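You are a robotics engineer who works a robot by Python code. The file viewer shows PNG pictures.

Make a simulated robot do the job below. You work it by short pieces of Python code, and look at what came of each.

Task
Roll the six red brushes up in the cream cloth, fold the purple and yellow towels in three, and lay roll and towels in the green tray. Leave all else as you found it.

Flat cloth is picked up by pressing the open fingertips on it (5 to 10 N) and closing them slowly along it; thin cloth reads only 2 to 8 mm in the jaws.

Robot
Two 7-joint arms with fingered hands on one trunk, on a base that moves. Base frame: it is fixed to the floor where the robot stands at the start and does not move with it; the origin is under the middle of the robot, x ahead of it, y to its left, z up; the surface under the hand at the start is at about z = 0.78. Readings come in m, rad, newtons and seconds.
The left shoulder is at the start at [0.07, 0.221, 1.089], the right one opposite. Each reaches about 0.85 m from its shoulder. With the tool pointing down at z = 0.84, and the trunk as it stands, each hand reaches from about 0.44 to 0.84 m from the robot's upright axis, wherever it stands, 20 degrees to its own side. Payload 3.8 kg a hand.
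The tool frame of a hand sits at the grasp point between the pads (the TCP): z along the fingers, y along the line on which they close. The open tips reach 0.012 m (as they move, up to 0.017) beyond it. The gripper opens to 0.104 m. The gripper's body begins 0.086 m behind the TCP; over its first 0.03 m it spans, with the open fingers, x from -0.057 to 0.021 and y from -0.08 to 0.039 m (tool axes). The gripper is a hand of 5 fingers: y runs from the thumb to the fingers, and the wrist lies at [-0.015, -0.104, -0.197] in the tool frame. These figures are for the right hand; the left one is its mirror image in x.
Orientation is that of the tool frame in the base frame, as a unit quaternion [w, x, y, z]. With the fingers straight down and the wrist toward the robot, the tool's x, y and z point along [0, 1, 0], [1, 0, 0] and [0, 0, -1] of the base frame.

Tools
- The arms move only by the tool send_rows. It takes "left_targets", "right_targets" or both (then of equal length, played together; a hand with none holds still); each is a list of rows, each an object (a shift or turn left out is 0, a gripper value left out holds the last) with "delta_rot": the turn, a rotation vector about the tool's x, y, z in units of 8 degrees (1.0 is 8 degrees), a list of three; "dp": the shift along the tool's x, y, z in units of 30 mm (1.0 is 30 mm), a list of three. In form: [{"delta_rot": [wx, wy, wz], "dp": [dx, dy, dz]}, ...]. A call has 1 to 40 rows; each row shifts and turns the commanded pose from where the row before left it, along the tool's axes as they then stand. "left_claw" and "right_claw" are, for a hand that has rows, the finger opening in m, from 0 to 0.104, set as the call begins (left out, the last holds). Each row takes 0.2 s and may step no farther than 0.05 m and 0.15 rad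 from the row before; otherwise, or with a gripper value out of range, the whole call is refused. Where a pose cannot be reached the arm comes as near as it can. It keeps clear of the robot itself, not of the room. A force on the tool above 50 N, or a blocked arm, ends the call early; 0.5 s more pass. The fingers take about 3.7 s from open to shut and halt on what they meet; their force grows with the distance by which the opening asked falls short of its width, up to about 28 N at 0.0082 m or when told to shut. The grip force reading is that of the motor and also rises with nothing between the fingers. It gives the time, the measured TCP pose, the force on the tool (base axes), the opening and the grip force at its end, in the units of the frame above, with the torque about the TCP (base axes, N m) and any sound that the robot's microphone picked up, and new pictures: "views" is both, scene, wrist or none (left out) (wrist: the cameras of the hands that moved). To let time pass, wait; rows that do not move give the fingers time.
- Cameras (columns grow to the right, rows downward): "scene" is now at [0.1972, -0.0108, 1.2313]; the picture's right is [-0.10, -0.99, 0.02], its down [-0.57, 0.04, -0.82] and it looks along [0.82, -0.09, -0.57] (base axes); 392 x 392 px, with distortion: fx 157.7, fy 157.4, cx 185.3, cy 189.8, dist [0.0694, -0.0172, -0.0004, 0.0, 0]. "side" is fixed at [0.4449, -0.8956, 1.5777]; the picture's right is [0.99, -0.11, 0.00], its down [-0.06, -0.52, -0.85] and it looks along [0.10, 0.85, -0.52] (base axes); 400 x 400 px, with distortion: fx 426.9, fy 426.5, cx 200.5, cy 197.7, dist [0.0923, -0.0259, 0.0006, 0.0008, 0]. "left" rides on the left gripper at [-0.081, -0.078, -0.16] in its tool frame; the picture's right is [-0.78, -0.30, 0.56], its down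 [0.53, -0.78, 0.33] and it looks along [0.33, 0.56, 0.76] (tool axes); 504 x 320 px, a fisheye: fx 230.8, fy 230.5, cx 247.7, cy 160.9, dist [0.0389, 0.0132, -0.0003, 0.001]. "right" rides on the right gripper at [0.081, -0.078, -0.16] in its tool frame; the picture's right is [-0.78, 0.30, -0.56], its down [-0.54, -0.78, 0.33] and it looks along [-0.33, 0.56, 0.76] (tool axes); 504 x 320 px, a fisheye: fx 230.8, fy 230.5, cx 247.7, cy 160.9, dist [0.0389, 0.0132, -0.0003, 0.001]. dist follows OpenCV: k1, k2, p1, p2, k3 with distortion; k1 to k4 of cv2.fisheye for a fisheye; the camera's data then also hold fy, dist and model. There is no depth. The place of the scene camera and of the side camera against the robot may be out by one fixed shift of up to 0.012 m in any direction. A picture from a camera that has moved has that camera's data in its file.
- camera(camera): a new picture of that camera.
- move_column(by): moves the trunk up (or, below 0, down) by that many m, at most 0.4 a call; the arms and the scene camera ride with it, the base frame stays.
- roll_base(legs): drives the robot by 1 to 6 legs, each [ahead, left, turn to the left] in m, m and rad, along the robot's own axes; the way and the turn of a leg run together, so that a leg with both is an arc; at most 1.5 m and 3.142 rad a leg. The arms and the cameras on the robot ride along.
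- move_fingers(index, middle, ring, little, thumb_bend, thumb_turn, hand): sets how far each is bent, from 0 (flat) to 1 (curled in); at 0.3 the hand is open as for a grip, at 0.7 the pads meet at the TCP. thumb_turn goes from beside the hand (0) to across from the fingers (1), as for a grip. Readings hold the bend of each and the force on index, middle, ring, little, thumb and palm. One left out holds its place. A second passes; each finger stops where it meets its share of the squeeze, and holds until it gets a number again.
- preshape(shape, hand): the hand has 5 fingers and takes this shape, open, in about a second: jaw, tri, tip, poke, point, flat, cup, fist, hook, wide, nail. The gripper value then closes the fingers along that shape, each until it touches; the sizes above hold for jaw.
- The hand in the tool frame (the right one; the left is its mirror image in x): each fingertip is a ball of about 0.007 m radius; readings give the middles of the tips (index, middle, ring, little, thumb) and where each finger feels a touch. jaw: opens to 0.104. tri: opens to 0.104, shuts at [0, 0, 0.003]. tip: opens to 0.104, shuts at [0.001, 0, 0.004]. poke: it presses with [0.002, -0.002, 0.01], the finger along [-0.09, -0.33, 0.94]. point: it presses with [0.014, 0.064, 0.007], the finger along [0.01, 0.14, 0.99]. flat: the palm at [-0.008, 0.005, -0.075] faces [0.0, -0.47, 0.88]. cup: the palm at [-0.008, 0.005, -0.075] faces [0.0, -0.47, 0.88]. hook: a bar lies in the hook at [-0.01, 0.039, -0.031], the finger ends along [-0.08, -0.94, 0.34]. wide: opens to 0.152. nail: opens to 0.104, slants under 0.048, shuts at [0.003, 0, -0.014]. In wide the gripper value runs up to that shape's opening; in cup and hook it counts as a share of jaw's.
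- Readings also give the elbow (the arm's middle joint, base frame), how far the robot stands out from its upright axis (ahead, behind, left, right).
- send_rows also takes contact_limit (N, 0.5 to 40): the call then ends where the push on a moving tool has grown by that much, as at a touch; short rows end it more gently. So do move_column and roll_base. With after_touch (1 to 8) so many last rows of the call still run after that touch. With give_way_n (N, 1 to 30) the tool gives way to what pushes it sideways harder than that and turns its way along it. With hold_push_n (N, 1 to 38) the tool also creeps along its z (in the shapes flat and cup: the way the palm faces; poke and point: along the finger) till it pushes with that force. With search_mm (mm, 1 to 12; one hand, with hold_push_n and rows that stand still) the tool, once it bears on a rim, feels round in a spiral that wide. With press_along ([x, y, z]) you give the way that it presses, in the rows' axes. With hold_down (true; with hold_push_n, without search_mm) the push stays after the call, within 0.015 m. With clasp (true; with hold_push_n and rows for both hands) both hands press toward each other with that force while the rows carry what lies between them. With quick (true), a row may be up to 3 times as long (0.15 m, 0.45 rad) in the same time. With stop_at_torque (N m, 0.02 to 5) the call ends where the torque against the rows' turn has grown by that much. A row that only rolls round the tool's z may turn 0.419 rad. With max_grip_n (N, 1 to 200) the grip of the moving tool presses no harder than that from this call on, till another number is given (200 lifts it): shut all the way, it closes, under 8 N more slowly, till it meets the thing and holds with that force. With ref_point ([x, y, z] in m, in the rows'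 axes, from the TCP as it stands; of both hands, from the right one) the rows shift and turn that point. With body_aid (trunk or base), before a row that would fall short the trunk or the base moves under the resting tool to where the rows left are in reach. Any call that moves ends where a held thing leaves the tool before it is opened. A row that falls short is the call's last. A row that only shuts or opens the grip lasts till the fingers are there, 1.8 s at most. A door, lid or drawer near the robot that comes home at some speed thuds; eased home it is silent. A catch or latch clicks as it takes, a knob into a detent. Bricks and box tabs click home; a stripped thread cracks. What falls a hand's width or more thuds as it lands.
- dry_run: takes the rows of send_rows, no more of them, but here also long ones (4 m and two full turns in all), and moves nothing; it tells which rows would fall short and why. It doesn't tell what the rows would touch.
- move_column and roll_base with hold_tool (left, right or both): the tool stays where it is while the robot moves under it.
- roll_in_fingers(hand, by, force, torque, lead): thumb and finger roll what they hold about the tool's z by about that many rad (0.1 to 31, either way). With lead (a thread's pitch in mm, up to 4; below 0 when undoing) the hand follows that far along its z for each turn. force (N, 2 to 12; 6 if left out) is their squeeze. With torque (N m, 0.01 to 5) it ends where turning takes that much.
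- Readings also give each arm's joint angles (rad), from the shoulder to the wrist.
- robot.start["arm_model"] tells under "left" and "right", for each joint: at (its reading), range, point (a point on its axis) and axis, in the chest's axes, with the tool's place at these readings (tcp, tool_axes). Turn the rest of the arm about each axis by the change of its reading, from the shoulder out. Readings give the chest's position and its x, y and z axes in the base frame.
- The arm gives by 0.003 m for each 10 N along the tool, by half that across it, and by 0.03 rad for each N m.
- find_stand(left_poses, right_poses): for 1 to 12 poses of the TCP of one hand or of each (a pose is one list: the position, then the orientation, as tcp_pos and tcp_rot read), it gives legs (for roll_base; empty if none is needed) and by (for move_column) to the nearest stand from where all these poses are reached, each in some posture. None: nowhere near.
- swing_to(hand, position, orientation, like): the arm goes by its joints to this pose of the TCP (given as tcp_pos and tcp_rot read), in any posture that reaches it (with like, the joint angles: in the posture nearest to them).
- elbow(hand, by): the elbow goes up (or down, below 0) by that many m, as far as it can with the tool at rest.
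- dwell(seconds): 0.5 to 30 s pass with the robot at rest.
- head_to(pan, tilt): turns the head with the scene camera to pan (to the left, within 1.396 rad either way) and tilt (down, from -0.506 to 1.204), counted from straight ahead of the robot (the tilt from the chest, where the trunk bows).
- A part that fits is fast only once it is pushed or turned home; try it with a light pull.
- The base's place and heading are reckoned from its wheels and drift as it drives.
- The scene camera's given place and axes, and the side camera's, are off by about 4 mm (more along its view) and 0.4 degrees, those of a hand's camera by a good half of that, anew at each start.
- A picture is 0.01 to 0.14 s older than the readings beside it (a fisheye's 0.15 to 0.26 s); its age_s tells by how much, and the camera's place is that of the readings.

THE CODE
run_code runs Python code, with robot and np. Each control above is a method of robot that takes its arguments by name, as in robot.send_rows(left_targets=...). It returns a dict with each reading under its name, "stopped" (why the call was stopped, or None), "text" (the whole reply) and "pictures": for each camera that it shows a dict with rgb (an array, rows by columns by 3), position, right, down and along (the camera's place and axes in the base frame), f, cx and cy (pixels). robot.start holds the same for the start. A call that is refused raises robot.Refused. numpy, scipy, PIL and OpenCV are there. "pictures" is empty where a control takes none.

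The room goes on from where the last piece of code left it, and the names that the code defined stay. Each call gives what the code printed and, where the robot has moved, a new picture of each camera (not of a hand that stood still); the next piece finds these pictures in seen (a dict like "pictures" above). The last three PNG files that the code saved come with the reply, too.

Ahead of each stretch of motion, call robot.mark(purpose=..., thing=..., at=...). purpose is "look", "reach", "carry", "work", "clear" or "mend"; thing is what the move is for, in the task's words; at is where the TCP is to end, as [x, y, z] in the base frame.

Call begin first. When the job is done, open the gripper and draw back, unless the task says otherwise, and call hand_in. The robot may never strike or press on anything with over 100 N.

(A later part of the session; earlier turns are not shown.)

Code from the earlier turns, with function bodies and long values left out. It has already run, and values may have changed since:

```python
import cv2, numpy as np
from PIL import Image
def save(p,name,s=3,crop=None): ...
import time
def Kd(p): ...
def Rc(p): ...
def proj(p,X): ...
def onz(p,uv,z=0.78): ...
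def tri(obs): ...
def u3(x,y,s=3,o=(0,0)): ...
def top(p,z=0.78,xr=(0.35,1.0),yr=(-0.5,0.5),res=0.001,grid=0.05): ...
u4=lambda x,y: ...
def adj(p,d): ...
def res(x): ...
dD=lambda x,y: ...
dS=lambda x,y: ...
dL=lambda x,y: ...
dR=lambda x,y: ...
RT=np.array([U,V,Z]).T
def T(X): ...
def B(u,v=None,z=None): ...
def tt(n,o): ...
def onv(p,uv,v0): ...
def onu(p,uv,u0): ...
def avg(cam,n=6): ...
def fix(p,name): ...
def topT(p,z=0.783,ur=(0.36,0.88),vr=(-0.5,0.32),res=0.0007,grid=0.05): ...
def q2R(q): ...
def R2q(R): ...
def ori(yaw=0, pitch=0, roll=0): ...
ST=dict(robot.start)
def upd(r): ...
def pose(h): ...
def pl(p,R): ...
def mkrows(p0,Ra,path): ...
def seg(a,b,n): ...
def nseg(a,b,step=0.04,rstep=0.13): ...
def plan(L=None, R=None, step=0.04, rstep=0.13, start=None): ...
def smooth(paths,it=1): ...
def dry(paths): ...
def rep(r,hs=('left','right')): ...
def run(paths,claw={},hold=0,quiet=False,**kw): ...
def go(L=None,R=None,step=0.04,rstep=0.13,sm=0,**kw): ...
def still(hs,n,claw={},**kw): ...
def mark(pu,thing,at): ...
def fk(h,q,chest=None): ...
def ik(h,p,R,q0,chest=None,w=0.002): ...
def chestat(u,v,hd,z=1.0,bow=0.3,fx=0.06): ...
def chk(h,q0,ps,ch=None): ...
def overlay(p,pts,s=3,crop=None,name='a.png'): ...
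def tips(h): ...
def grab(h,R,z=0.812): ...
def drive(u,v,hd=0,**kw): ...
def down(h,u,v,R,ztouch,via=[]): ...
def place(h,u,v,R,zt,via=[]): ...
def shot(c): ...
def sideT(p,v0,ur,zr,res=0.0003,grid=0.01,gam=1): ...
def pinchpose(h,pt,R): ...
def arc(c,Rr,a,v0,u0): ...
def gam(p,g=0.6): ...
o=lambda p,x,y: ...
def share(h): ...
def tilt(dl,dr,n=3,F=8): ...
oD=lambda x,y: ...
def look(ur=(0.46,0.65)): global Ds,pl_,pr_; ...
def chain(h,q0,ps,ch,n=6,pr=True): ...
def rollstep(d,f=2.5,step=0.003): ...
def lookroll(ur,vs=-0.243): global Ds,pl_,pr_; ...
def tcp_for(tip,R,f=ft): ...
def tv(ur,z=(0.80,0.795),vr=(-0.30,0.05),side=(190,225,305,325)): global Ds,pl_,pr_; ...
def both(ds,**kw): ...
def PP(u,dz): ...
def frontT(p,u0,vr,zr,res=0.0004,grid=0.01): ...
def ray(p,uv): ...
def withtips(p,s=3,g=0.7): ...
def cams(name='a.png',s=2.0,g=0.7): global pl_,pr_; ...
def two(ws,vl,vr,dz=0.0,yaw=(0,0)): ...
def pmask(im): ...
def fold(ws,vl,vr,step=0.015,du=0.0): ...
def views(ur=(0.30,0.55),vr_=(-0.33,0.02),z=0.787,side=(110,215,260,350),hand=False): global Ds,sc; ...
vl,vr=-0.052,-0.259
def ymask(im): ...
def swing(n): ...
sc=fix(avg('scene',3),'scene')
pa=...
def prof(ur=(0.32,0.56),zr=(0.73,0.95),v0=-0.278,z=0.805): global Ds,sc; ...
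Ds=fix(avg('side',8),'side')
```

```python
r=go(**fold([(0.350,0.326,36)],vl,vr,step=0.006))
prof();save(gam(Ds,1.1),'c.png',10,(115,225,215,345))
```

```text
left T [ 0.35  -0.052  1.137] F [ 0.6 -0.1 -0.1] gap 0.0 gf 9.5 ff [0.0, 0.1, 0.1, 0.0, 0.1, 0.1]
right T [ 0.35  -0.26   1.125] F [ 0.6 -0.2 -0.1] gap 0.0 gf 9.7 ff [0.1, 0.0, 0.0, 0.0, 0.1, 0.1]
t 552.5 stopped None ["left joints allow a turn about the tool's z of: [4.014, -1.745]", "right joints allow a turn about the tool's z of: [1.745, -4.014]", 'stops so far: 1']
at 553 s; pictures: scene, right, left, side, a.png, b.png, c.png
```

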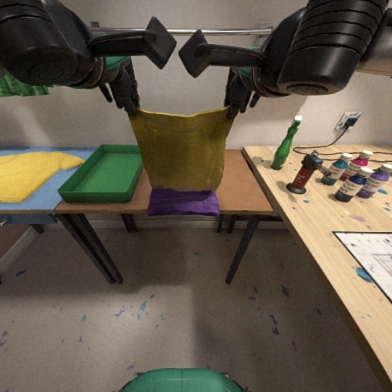

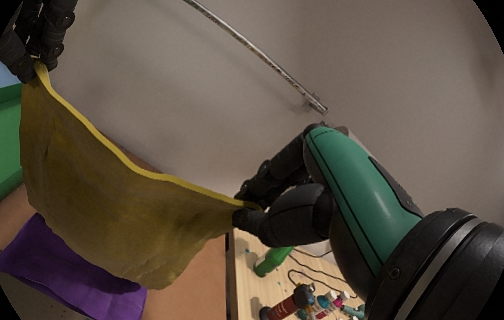

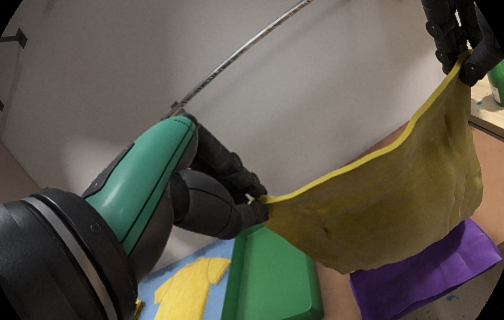

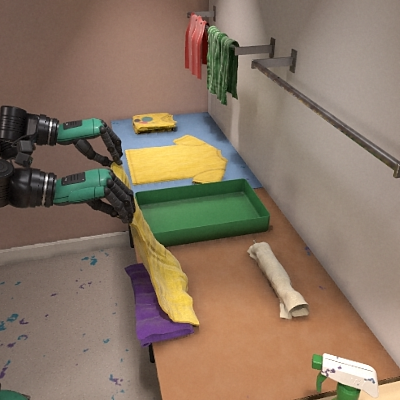

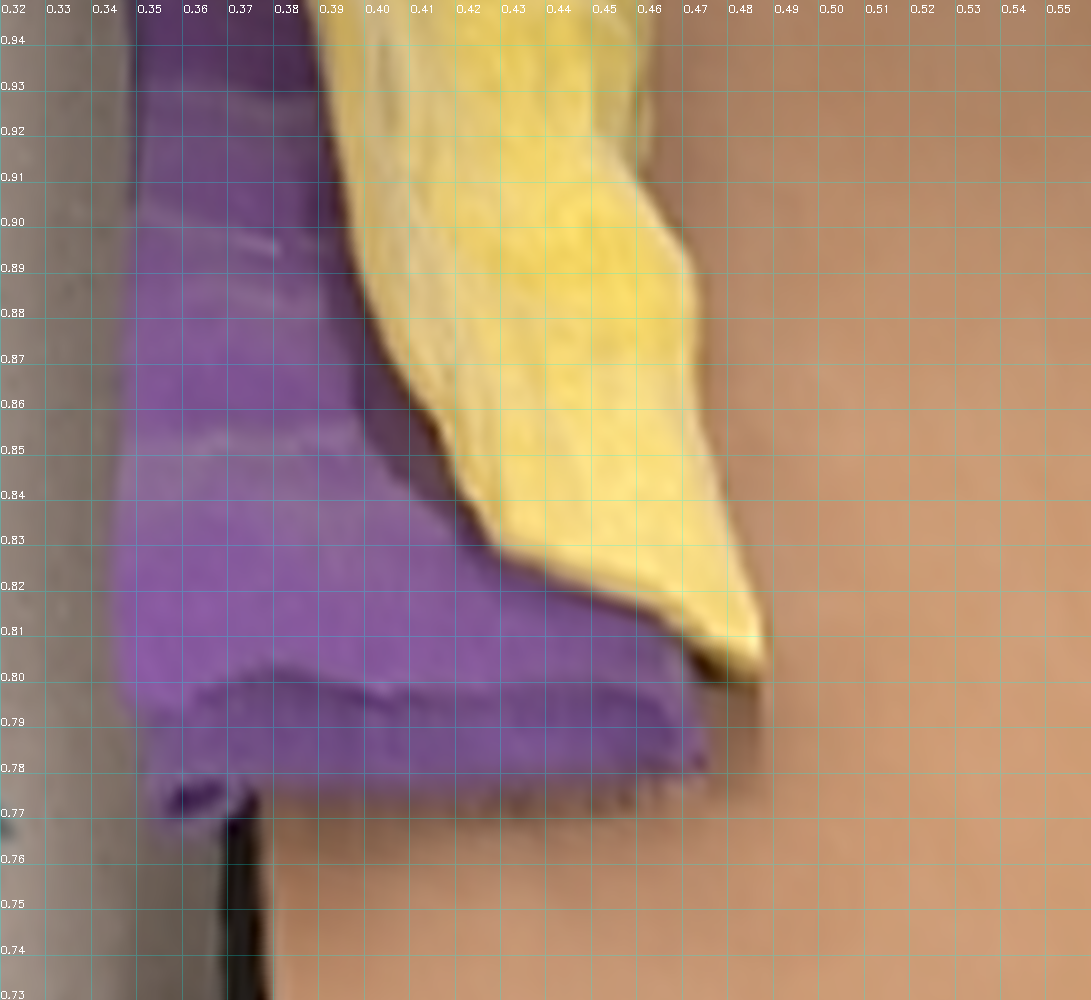

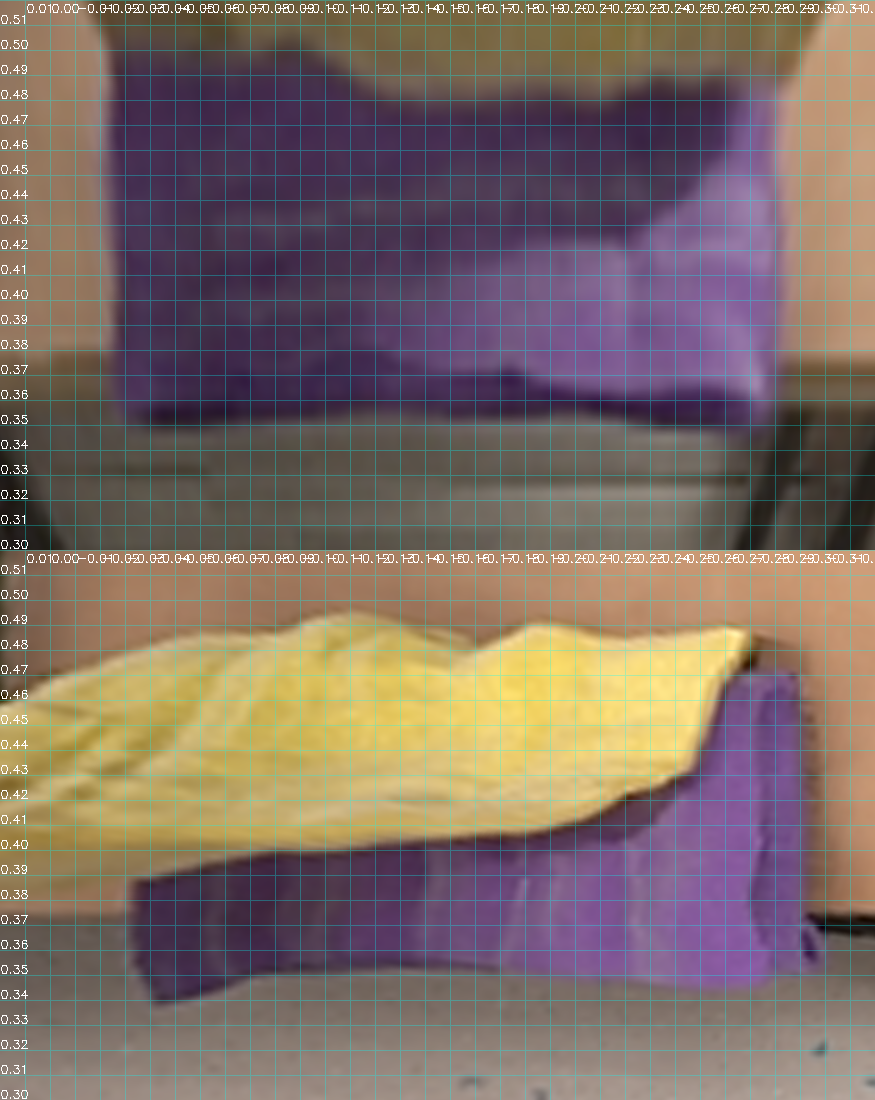

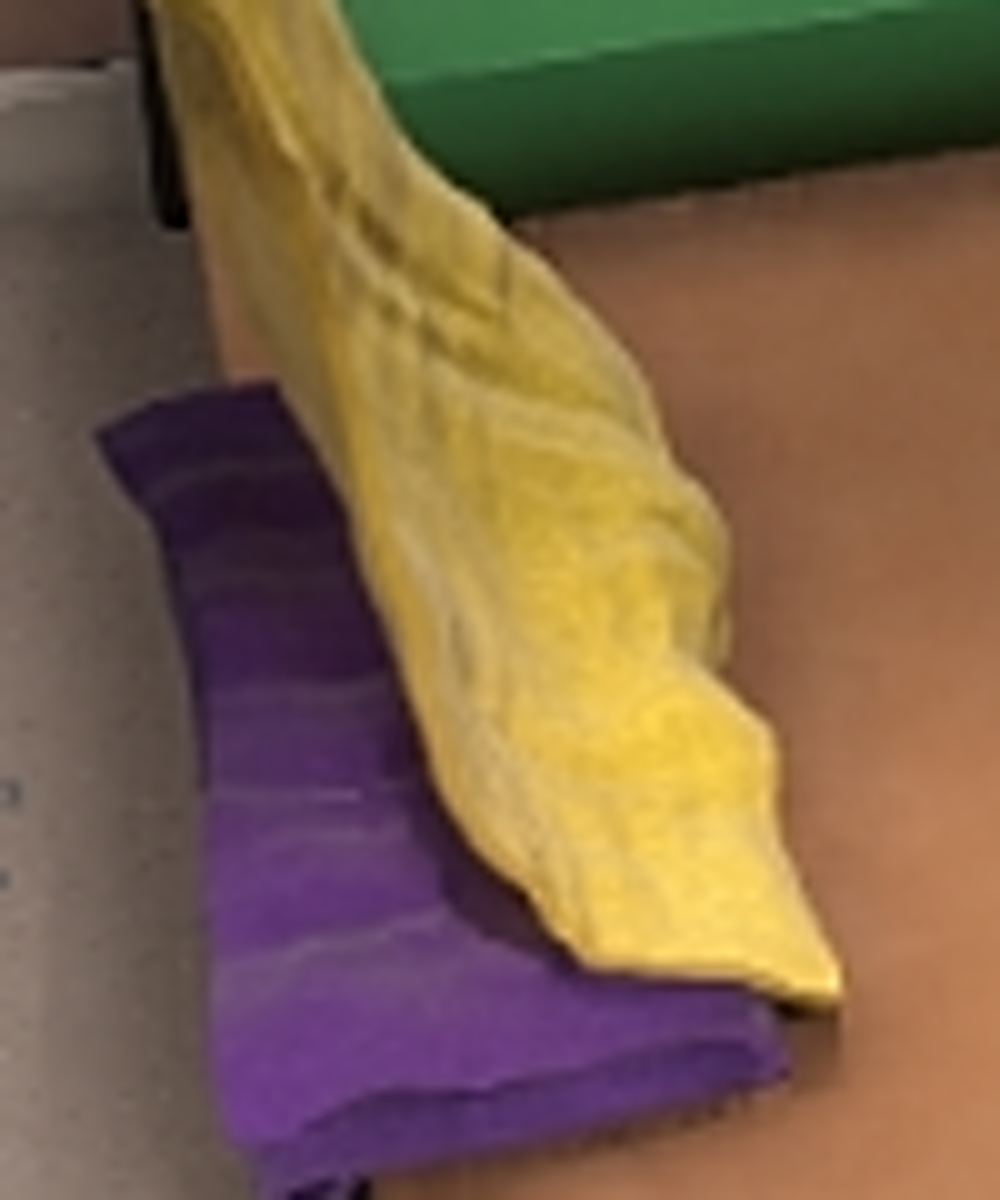

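```python
mark('mend','yellow towel',(0.42,-0.155,1.175))
r=go(**fold([(0.39,0.348,40),(0.42,0.369,42)],vl,vr,step=0.01))
prof();save(gam(Ds,1.1),'c.png',10,(115,225,215,345))
```

```text
left T [ 0.42  -0.052  1.179] F [ 0.8 -0.1 -0.2] gap 0.0 gf 10.7 ff [0.1, 0.0, 0.1, 0.0, 0.0, 0.0]
right T [ 0.419 -0.259  1.169] F [ 0.5 -0.2 -0.2] gap 0.0 gf 9.6 ff [0.1, 0.1, 0.0, 0.0, 0.1, 0.0]
t 555.4 stopped None ["left joints allow a turn about the tool's z of: [3.665, -0.873]", "right joints allow a turn about the tool's z of: [2.094, -3.665]", 'stops so far: 1']
at 557 s; pictures: scene, right, left, side, a.png, b.png, c.png
```

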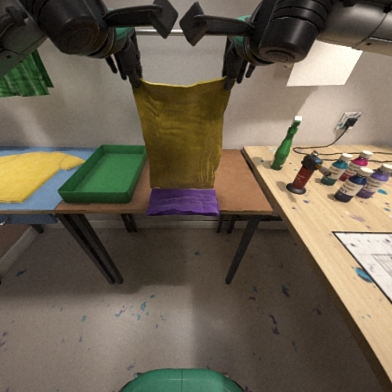

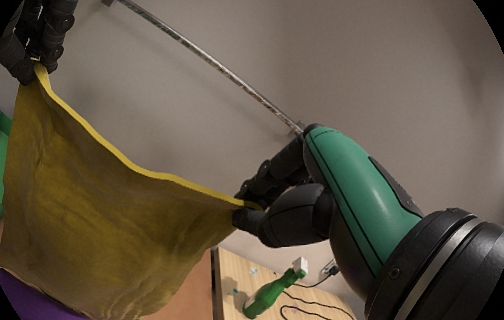

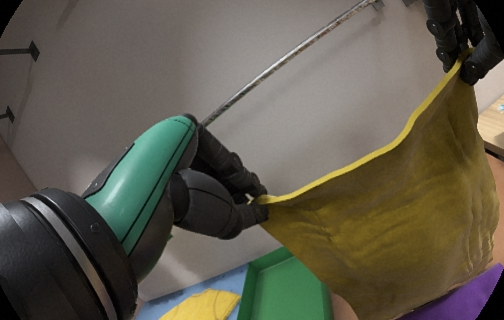

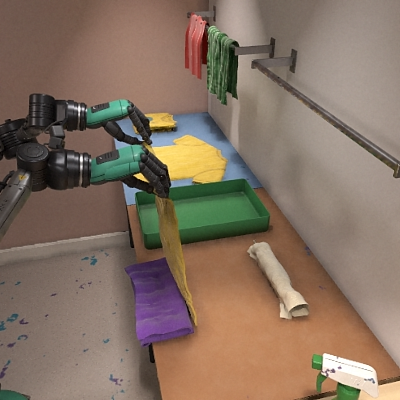

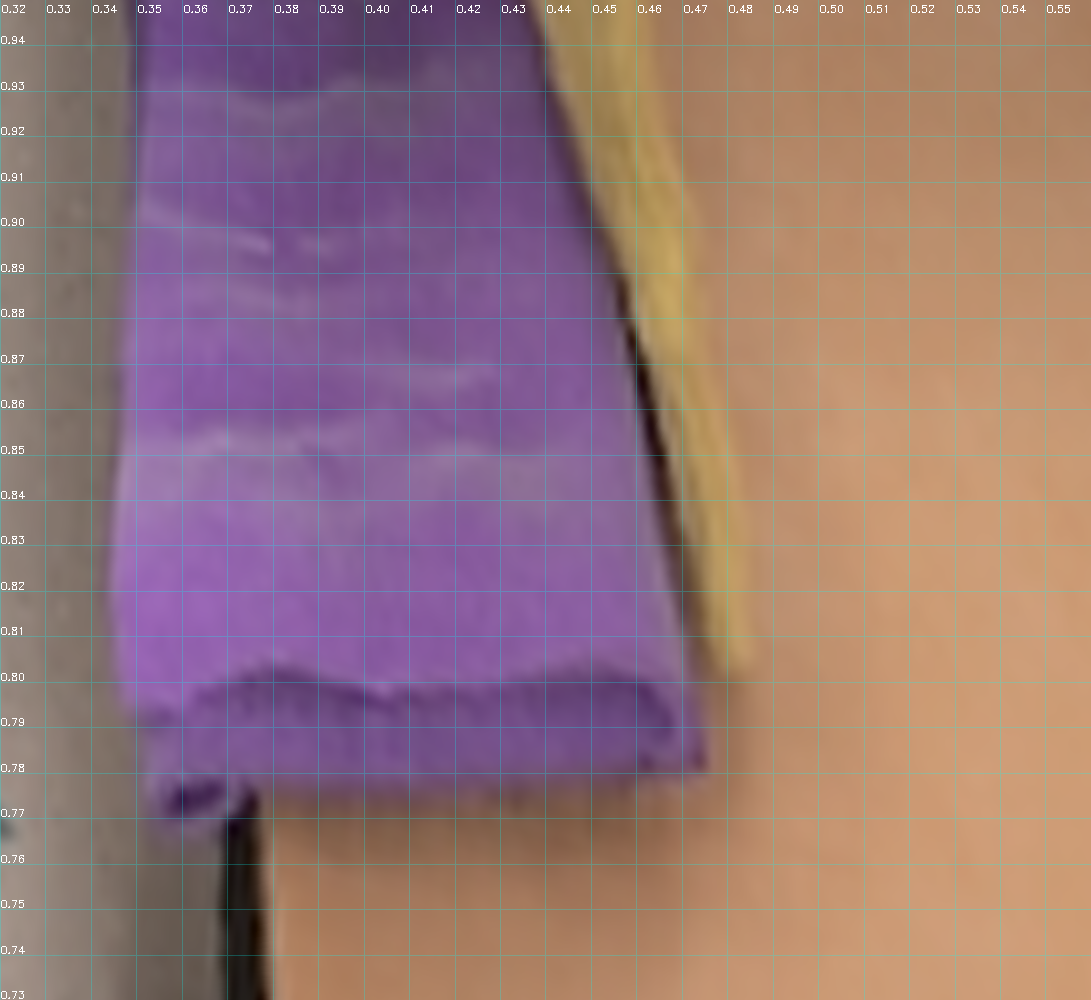

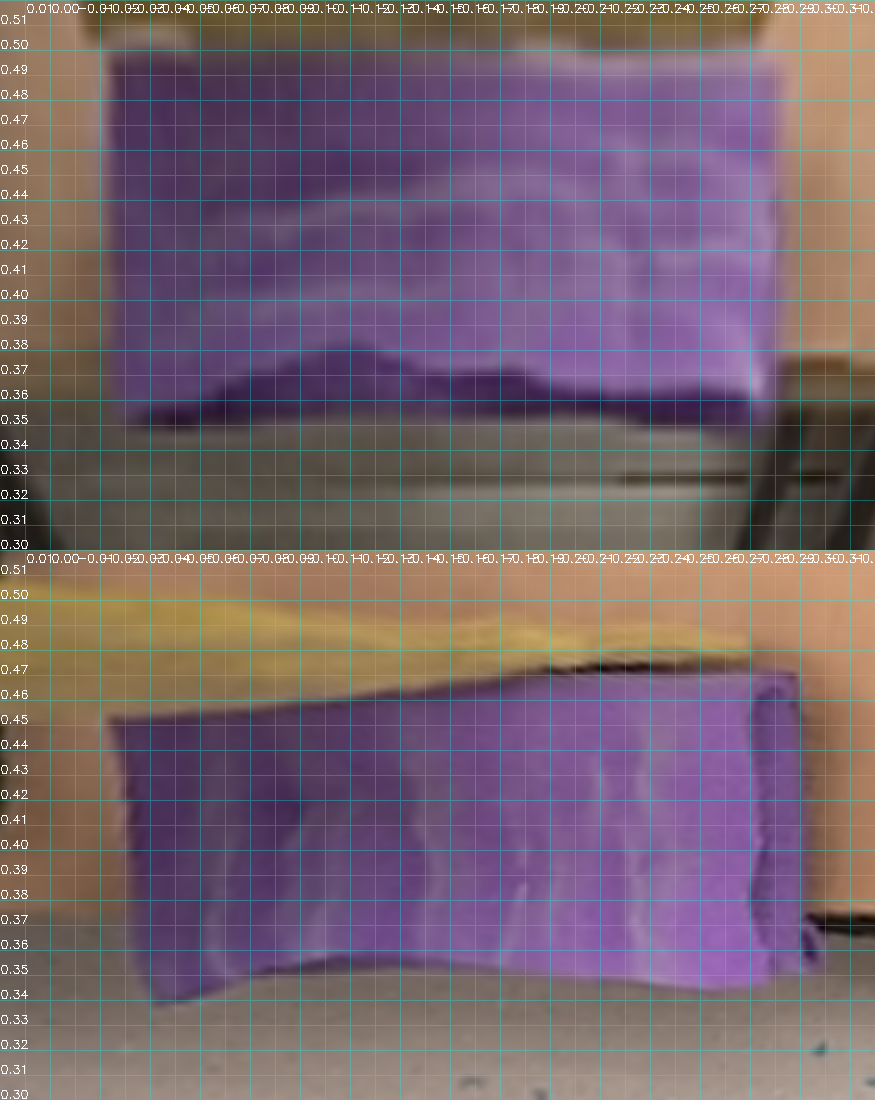

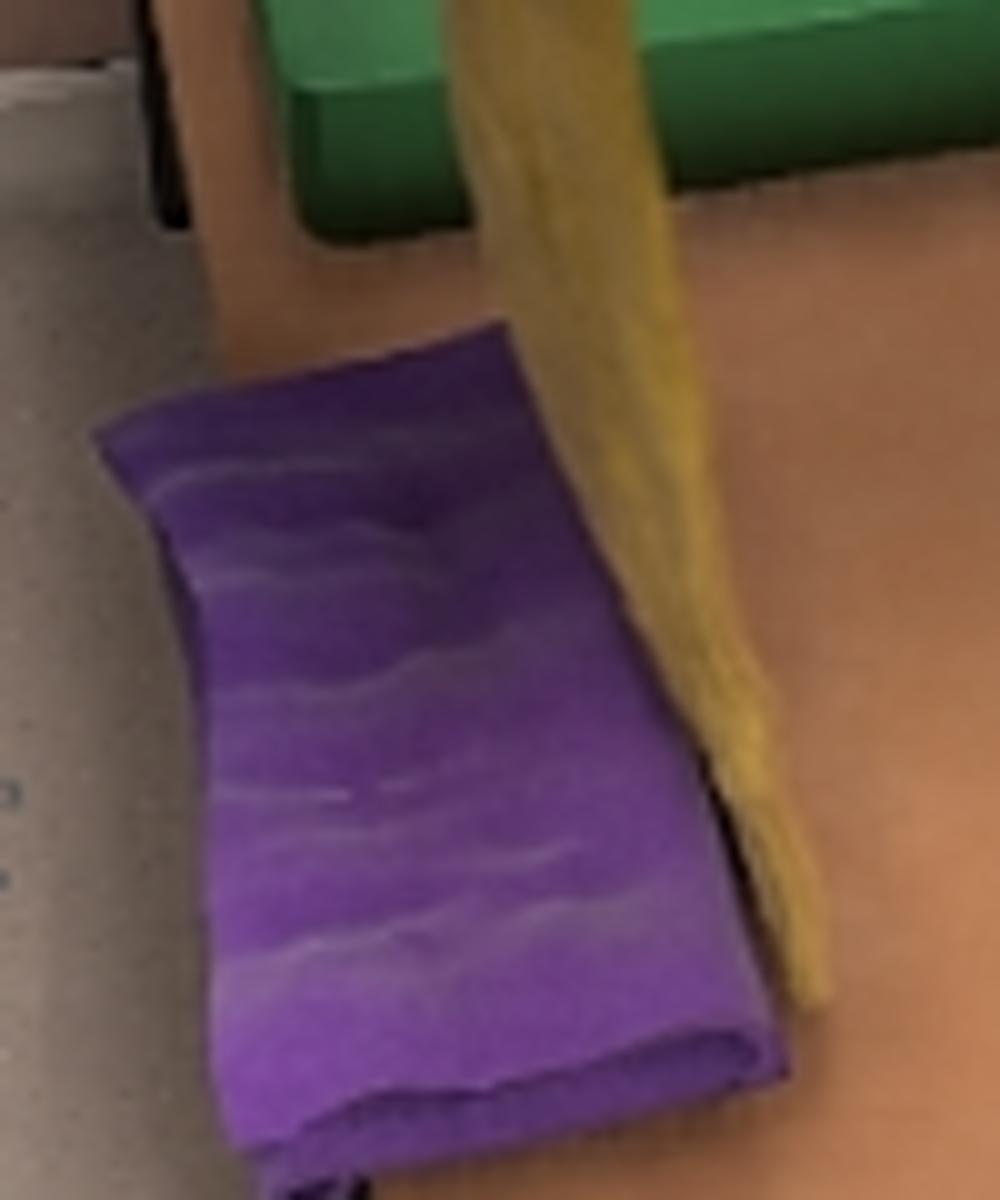

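```python
r=go(**fold([(0.440,0.374,43),(0.448,0.386,44)],vl,vr,step=0.005))
time.sleep(1.0)
prof();save(gam(Ds,1.1),'c.png',10,(115,225,215,345))
```

```text
left T [ 0.448 -0.051  1.196] F [ 0.7 -0.2 -0.2] gap 0.0 gf 9.7 ff [0.1, 0.0, 0.0, 0.0, 0.0, 0.0]
right T [ 0.448 -0.259  1.185] F [ 0.9 -0.3 -0.1] gap 0.0 gf 10.2 ff [0.0, 0.0, 0.0, 0.0, 0.0, 0.0]
t 558.7 stopped None ["left joints allow a turn about the tool's z of: [2.618, -1.047]", "right joints allow a turn about the tool's z of: [2.269, -2.793]", 'stops so far: 1']
at 559 s; pictures: scene, right, left, side, a.png, b.png, c.png
```

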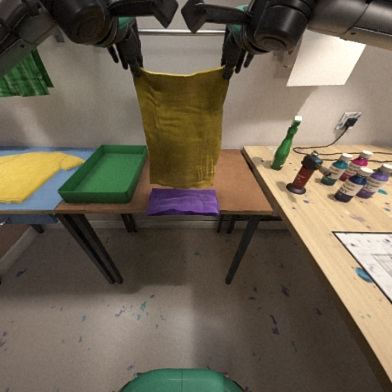

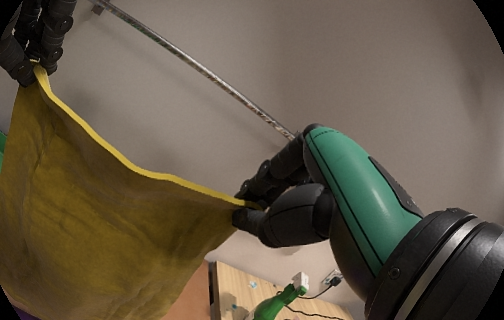

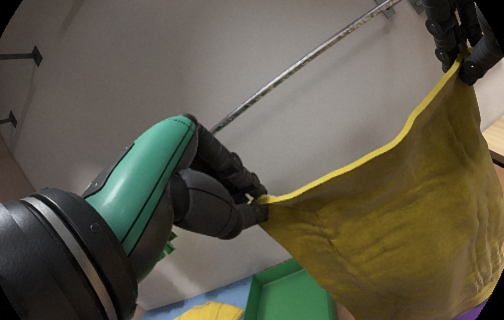

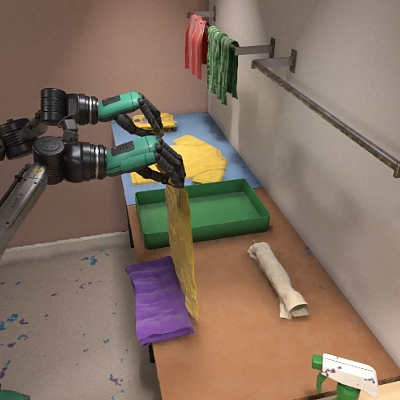

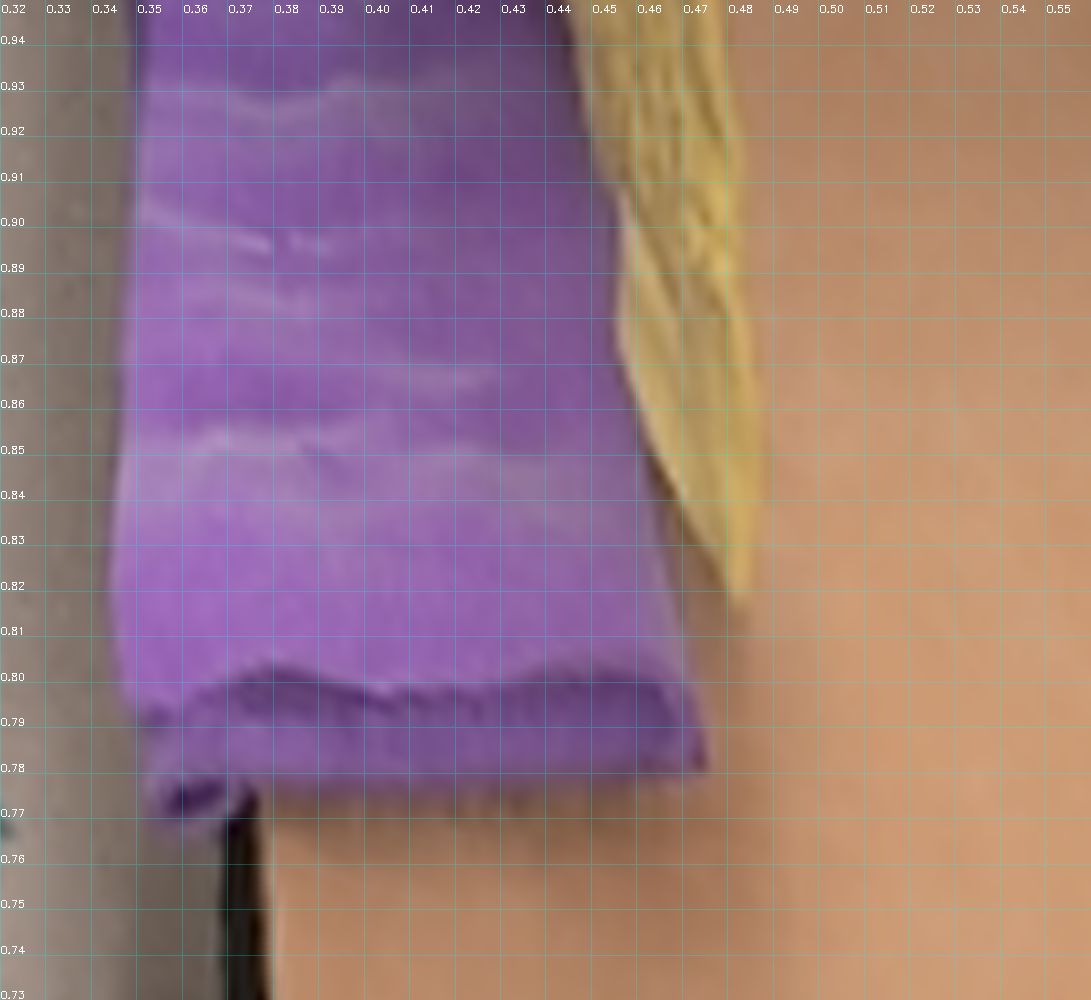

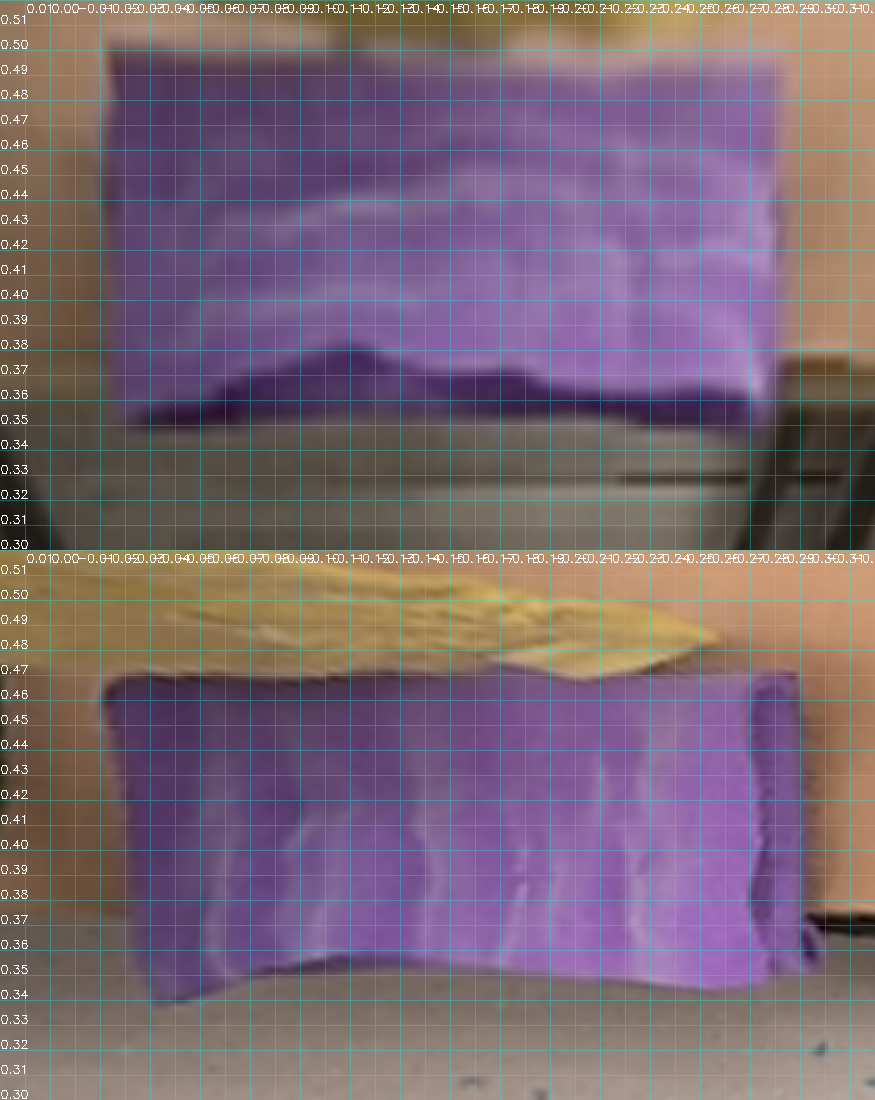

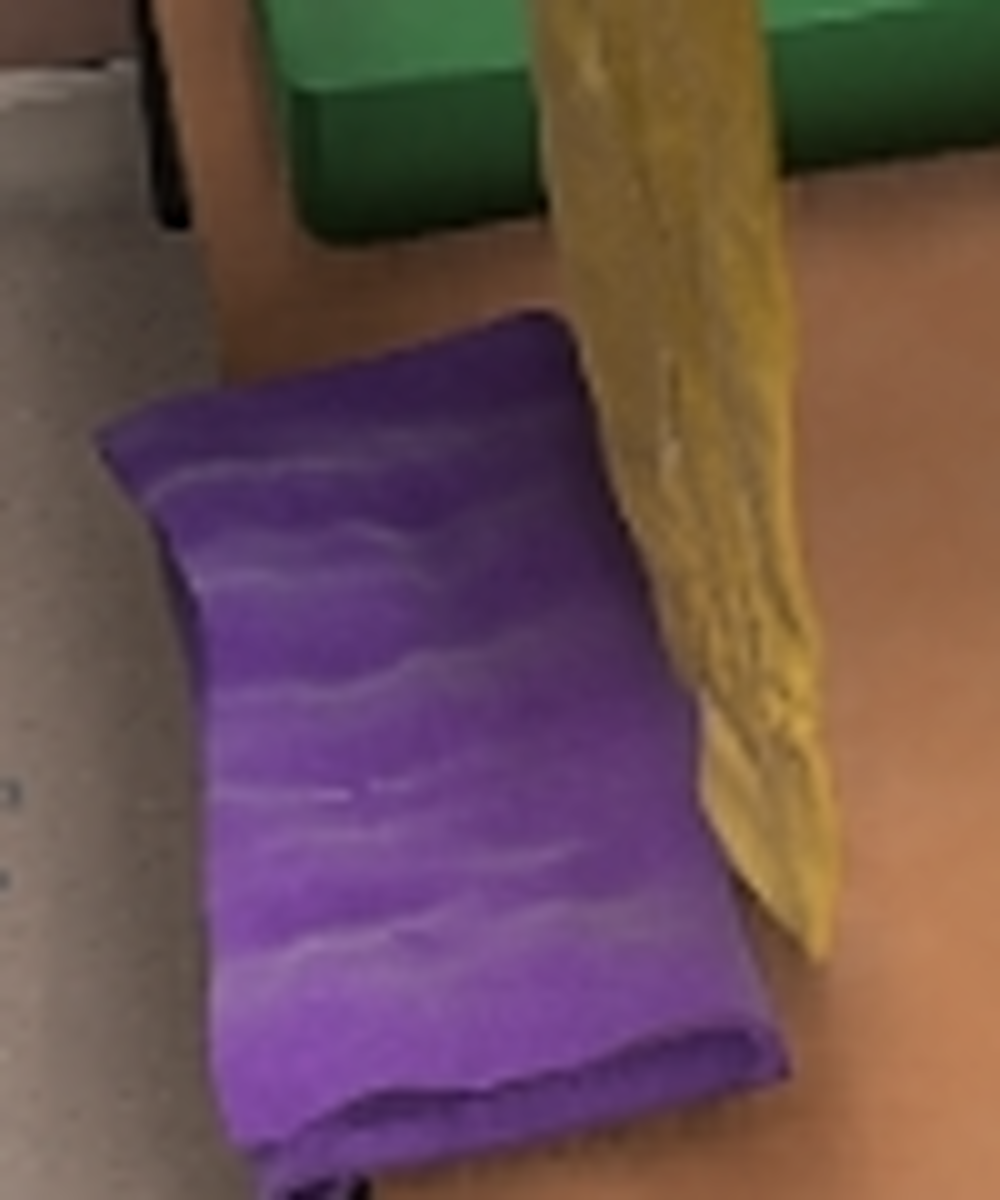

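```python
mark('work','yellow towel',(0.36,-0.155,0.835))
r=go(**fold([(0.428,0.385,44),(0.410,0.369,43),(0.385,0.341,41),(0.358,0.300,38)],vl,vr,step=0.009))
prof();save(gam(Ds,1.1),'c.png',10,(115,225,215,345))
```

```text
left T [ 0.358 -0.052  1.109] F [ 0.6 -0.6  0. ] gap 0.0 gf 9.8 ff [0.0, 0.0, 0.1, 0.1, 0.0, 0.0]
right T [ 0.358 -0.259  1.099] F [ 1.  -0.3  0.2] gap 0.0 gf 9.9 ff [0.1, 0.0, 0.0, 0.0, 0.0, 0.0]
t 563.4 stopped None ["left joints allow a turn about the tool's z of: [4.014, -1.745]", "right joints allow a turn about the tool's z of: [1.745, -4.014]", 'stops so far: 1']
at 564 s; pictures: scene, right, left, side, a.png, b.png, c.png
```

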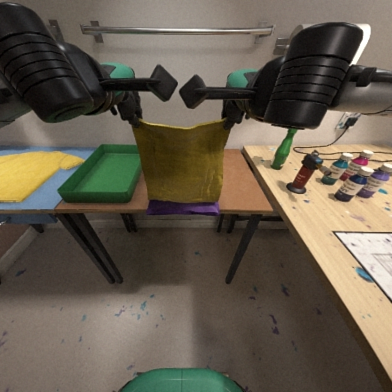

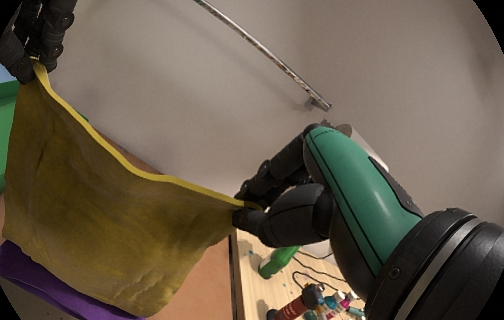

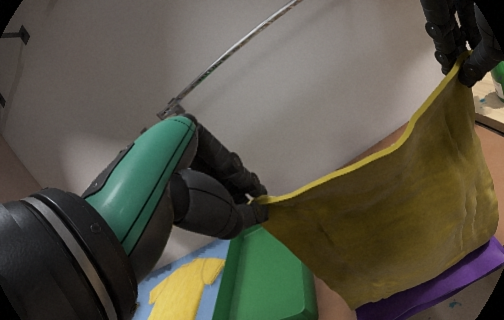

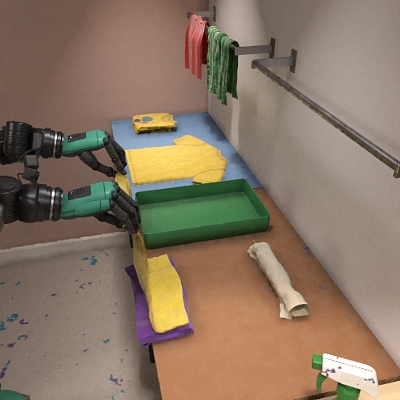

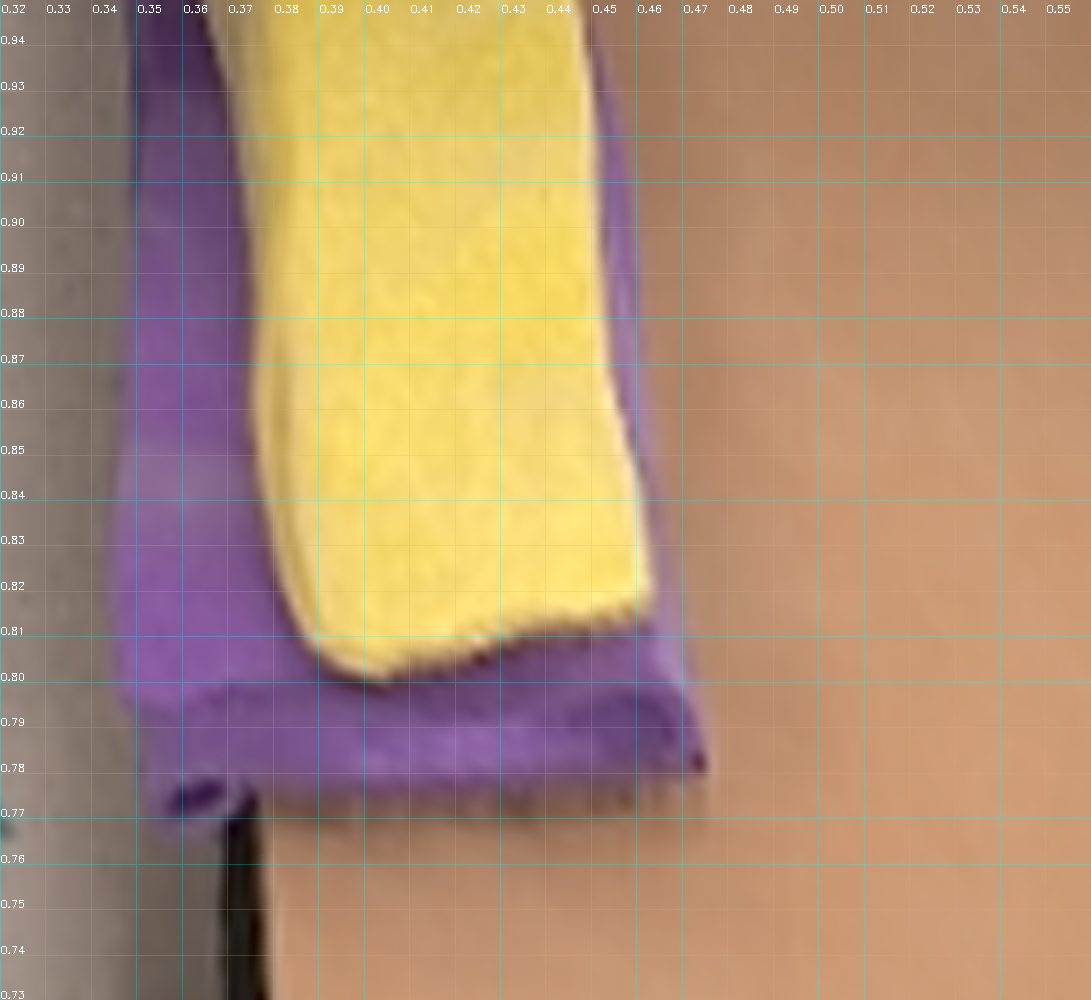

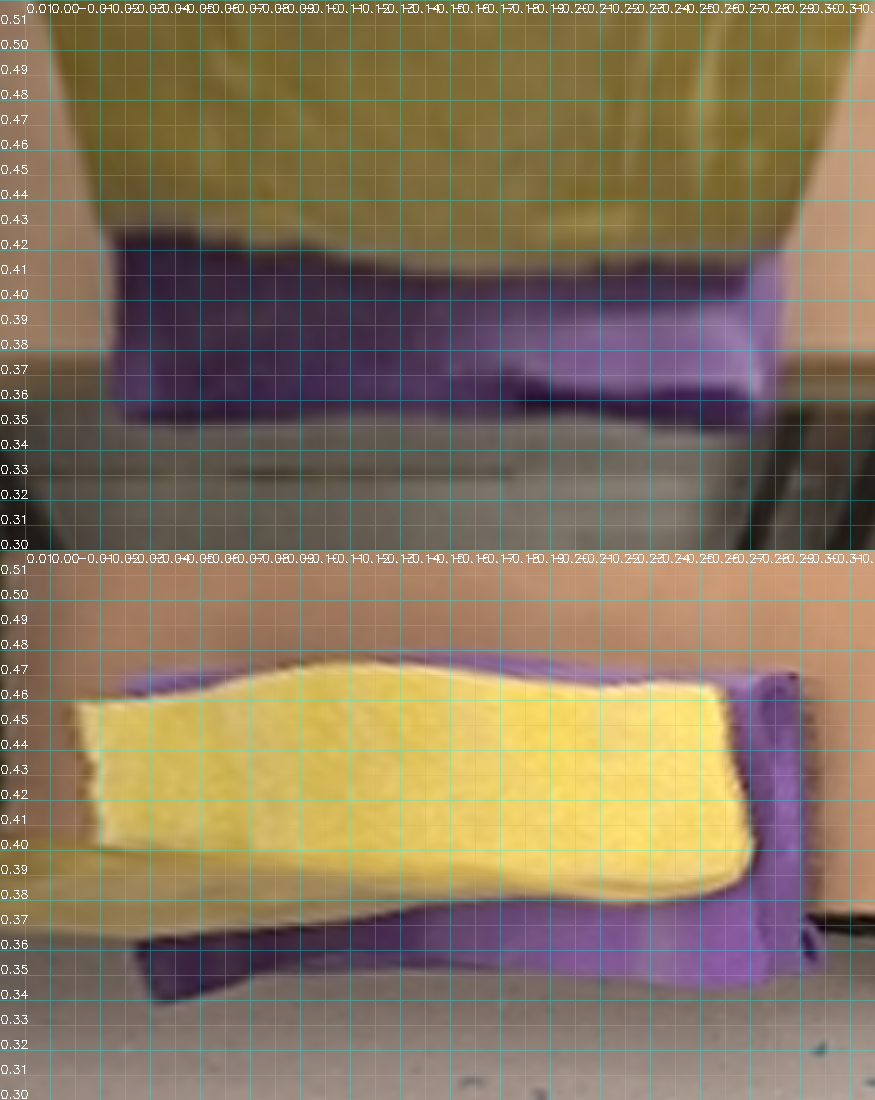

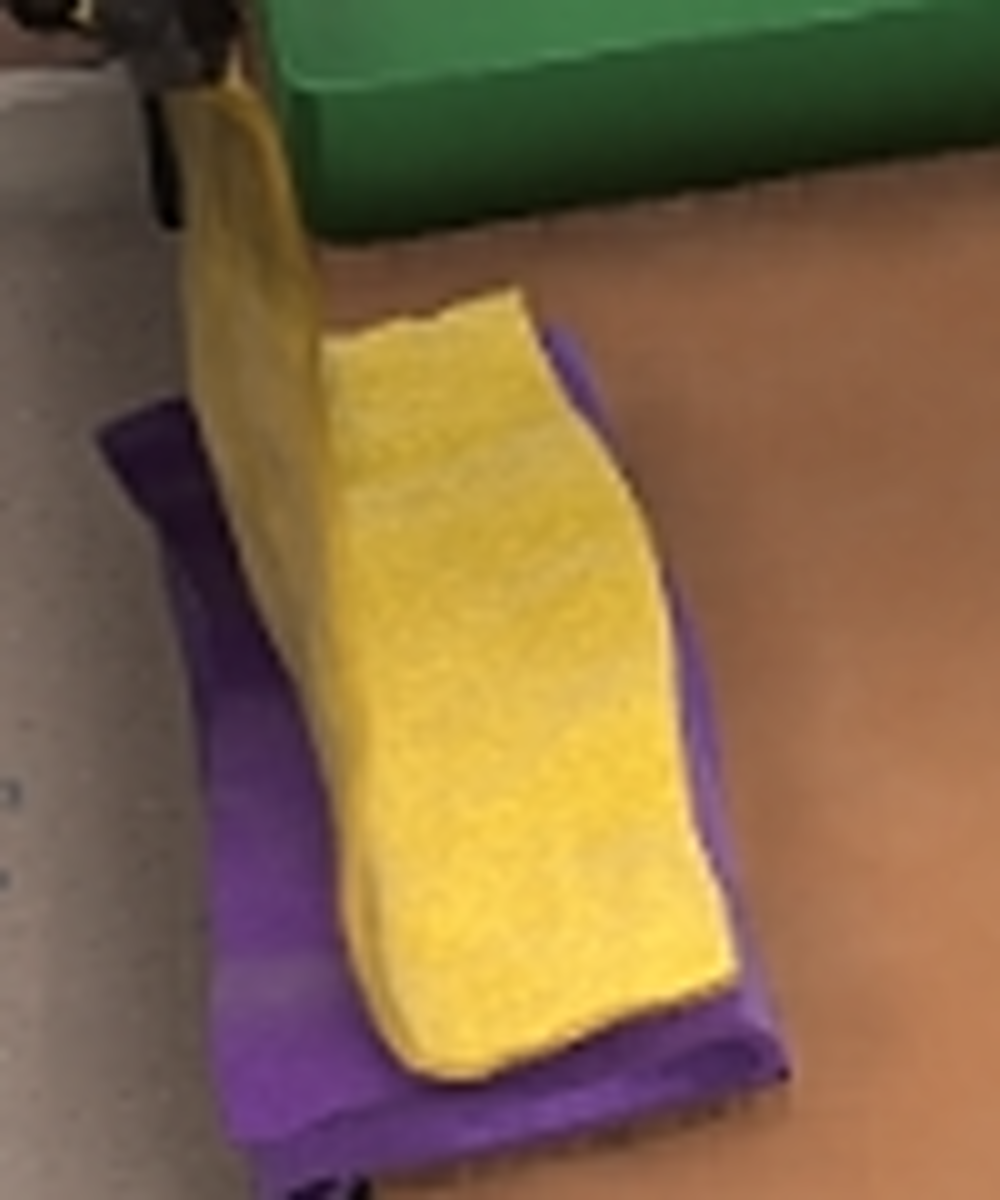

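```python
pa=smooth(plan(**fold([(0.348,0.272,36),(0.356,0.250,35),(0.39,0.226,35),(0.43,0.201,36),(0.48,0.163,37)],vl,vr,step=0.014)),1)
r=run(pa);print('elbows',T(ST['left_elbow']),T(ST['right_elbow']))
prof()
```

```text
left T [ 0.48  -0.052  0.974] F [ 0.9 -0.2  0. ] gap 0.0 gf 9.7 ff [0.0, 0.0, 0.0, 0.0, 0.1, 0.1]
right T [ 0.48  -0.26   0.962] F [ 0.4 -0.3  0.1] gap 0.0 gf 9.9 ff [0.1, 0.1, 0.0, 0.1, 0.0, 0.0]
t 568.1 stopped None ["left joints allow a turn about the tool's z of: [3.665, -2.793]", "right joints allow a turn about the tool's z of: [2.269, -1.047]", 'stops so far: 1']
elbows [0.091 0.227 1.012] [ 0.095 -0.545  1.096]
at 568 s; pictures: scene, right, left, side, a.png, b.png
```

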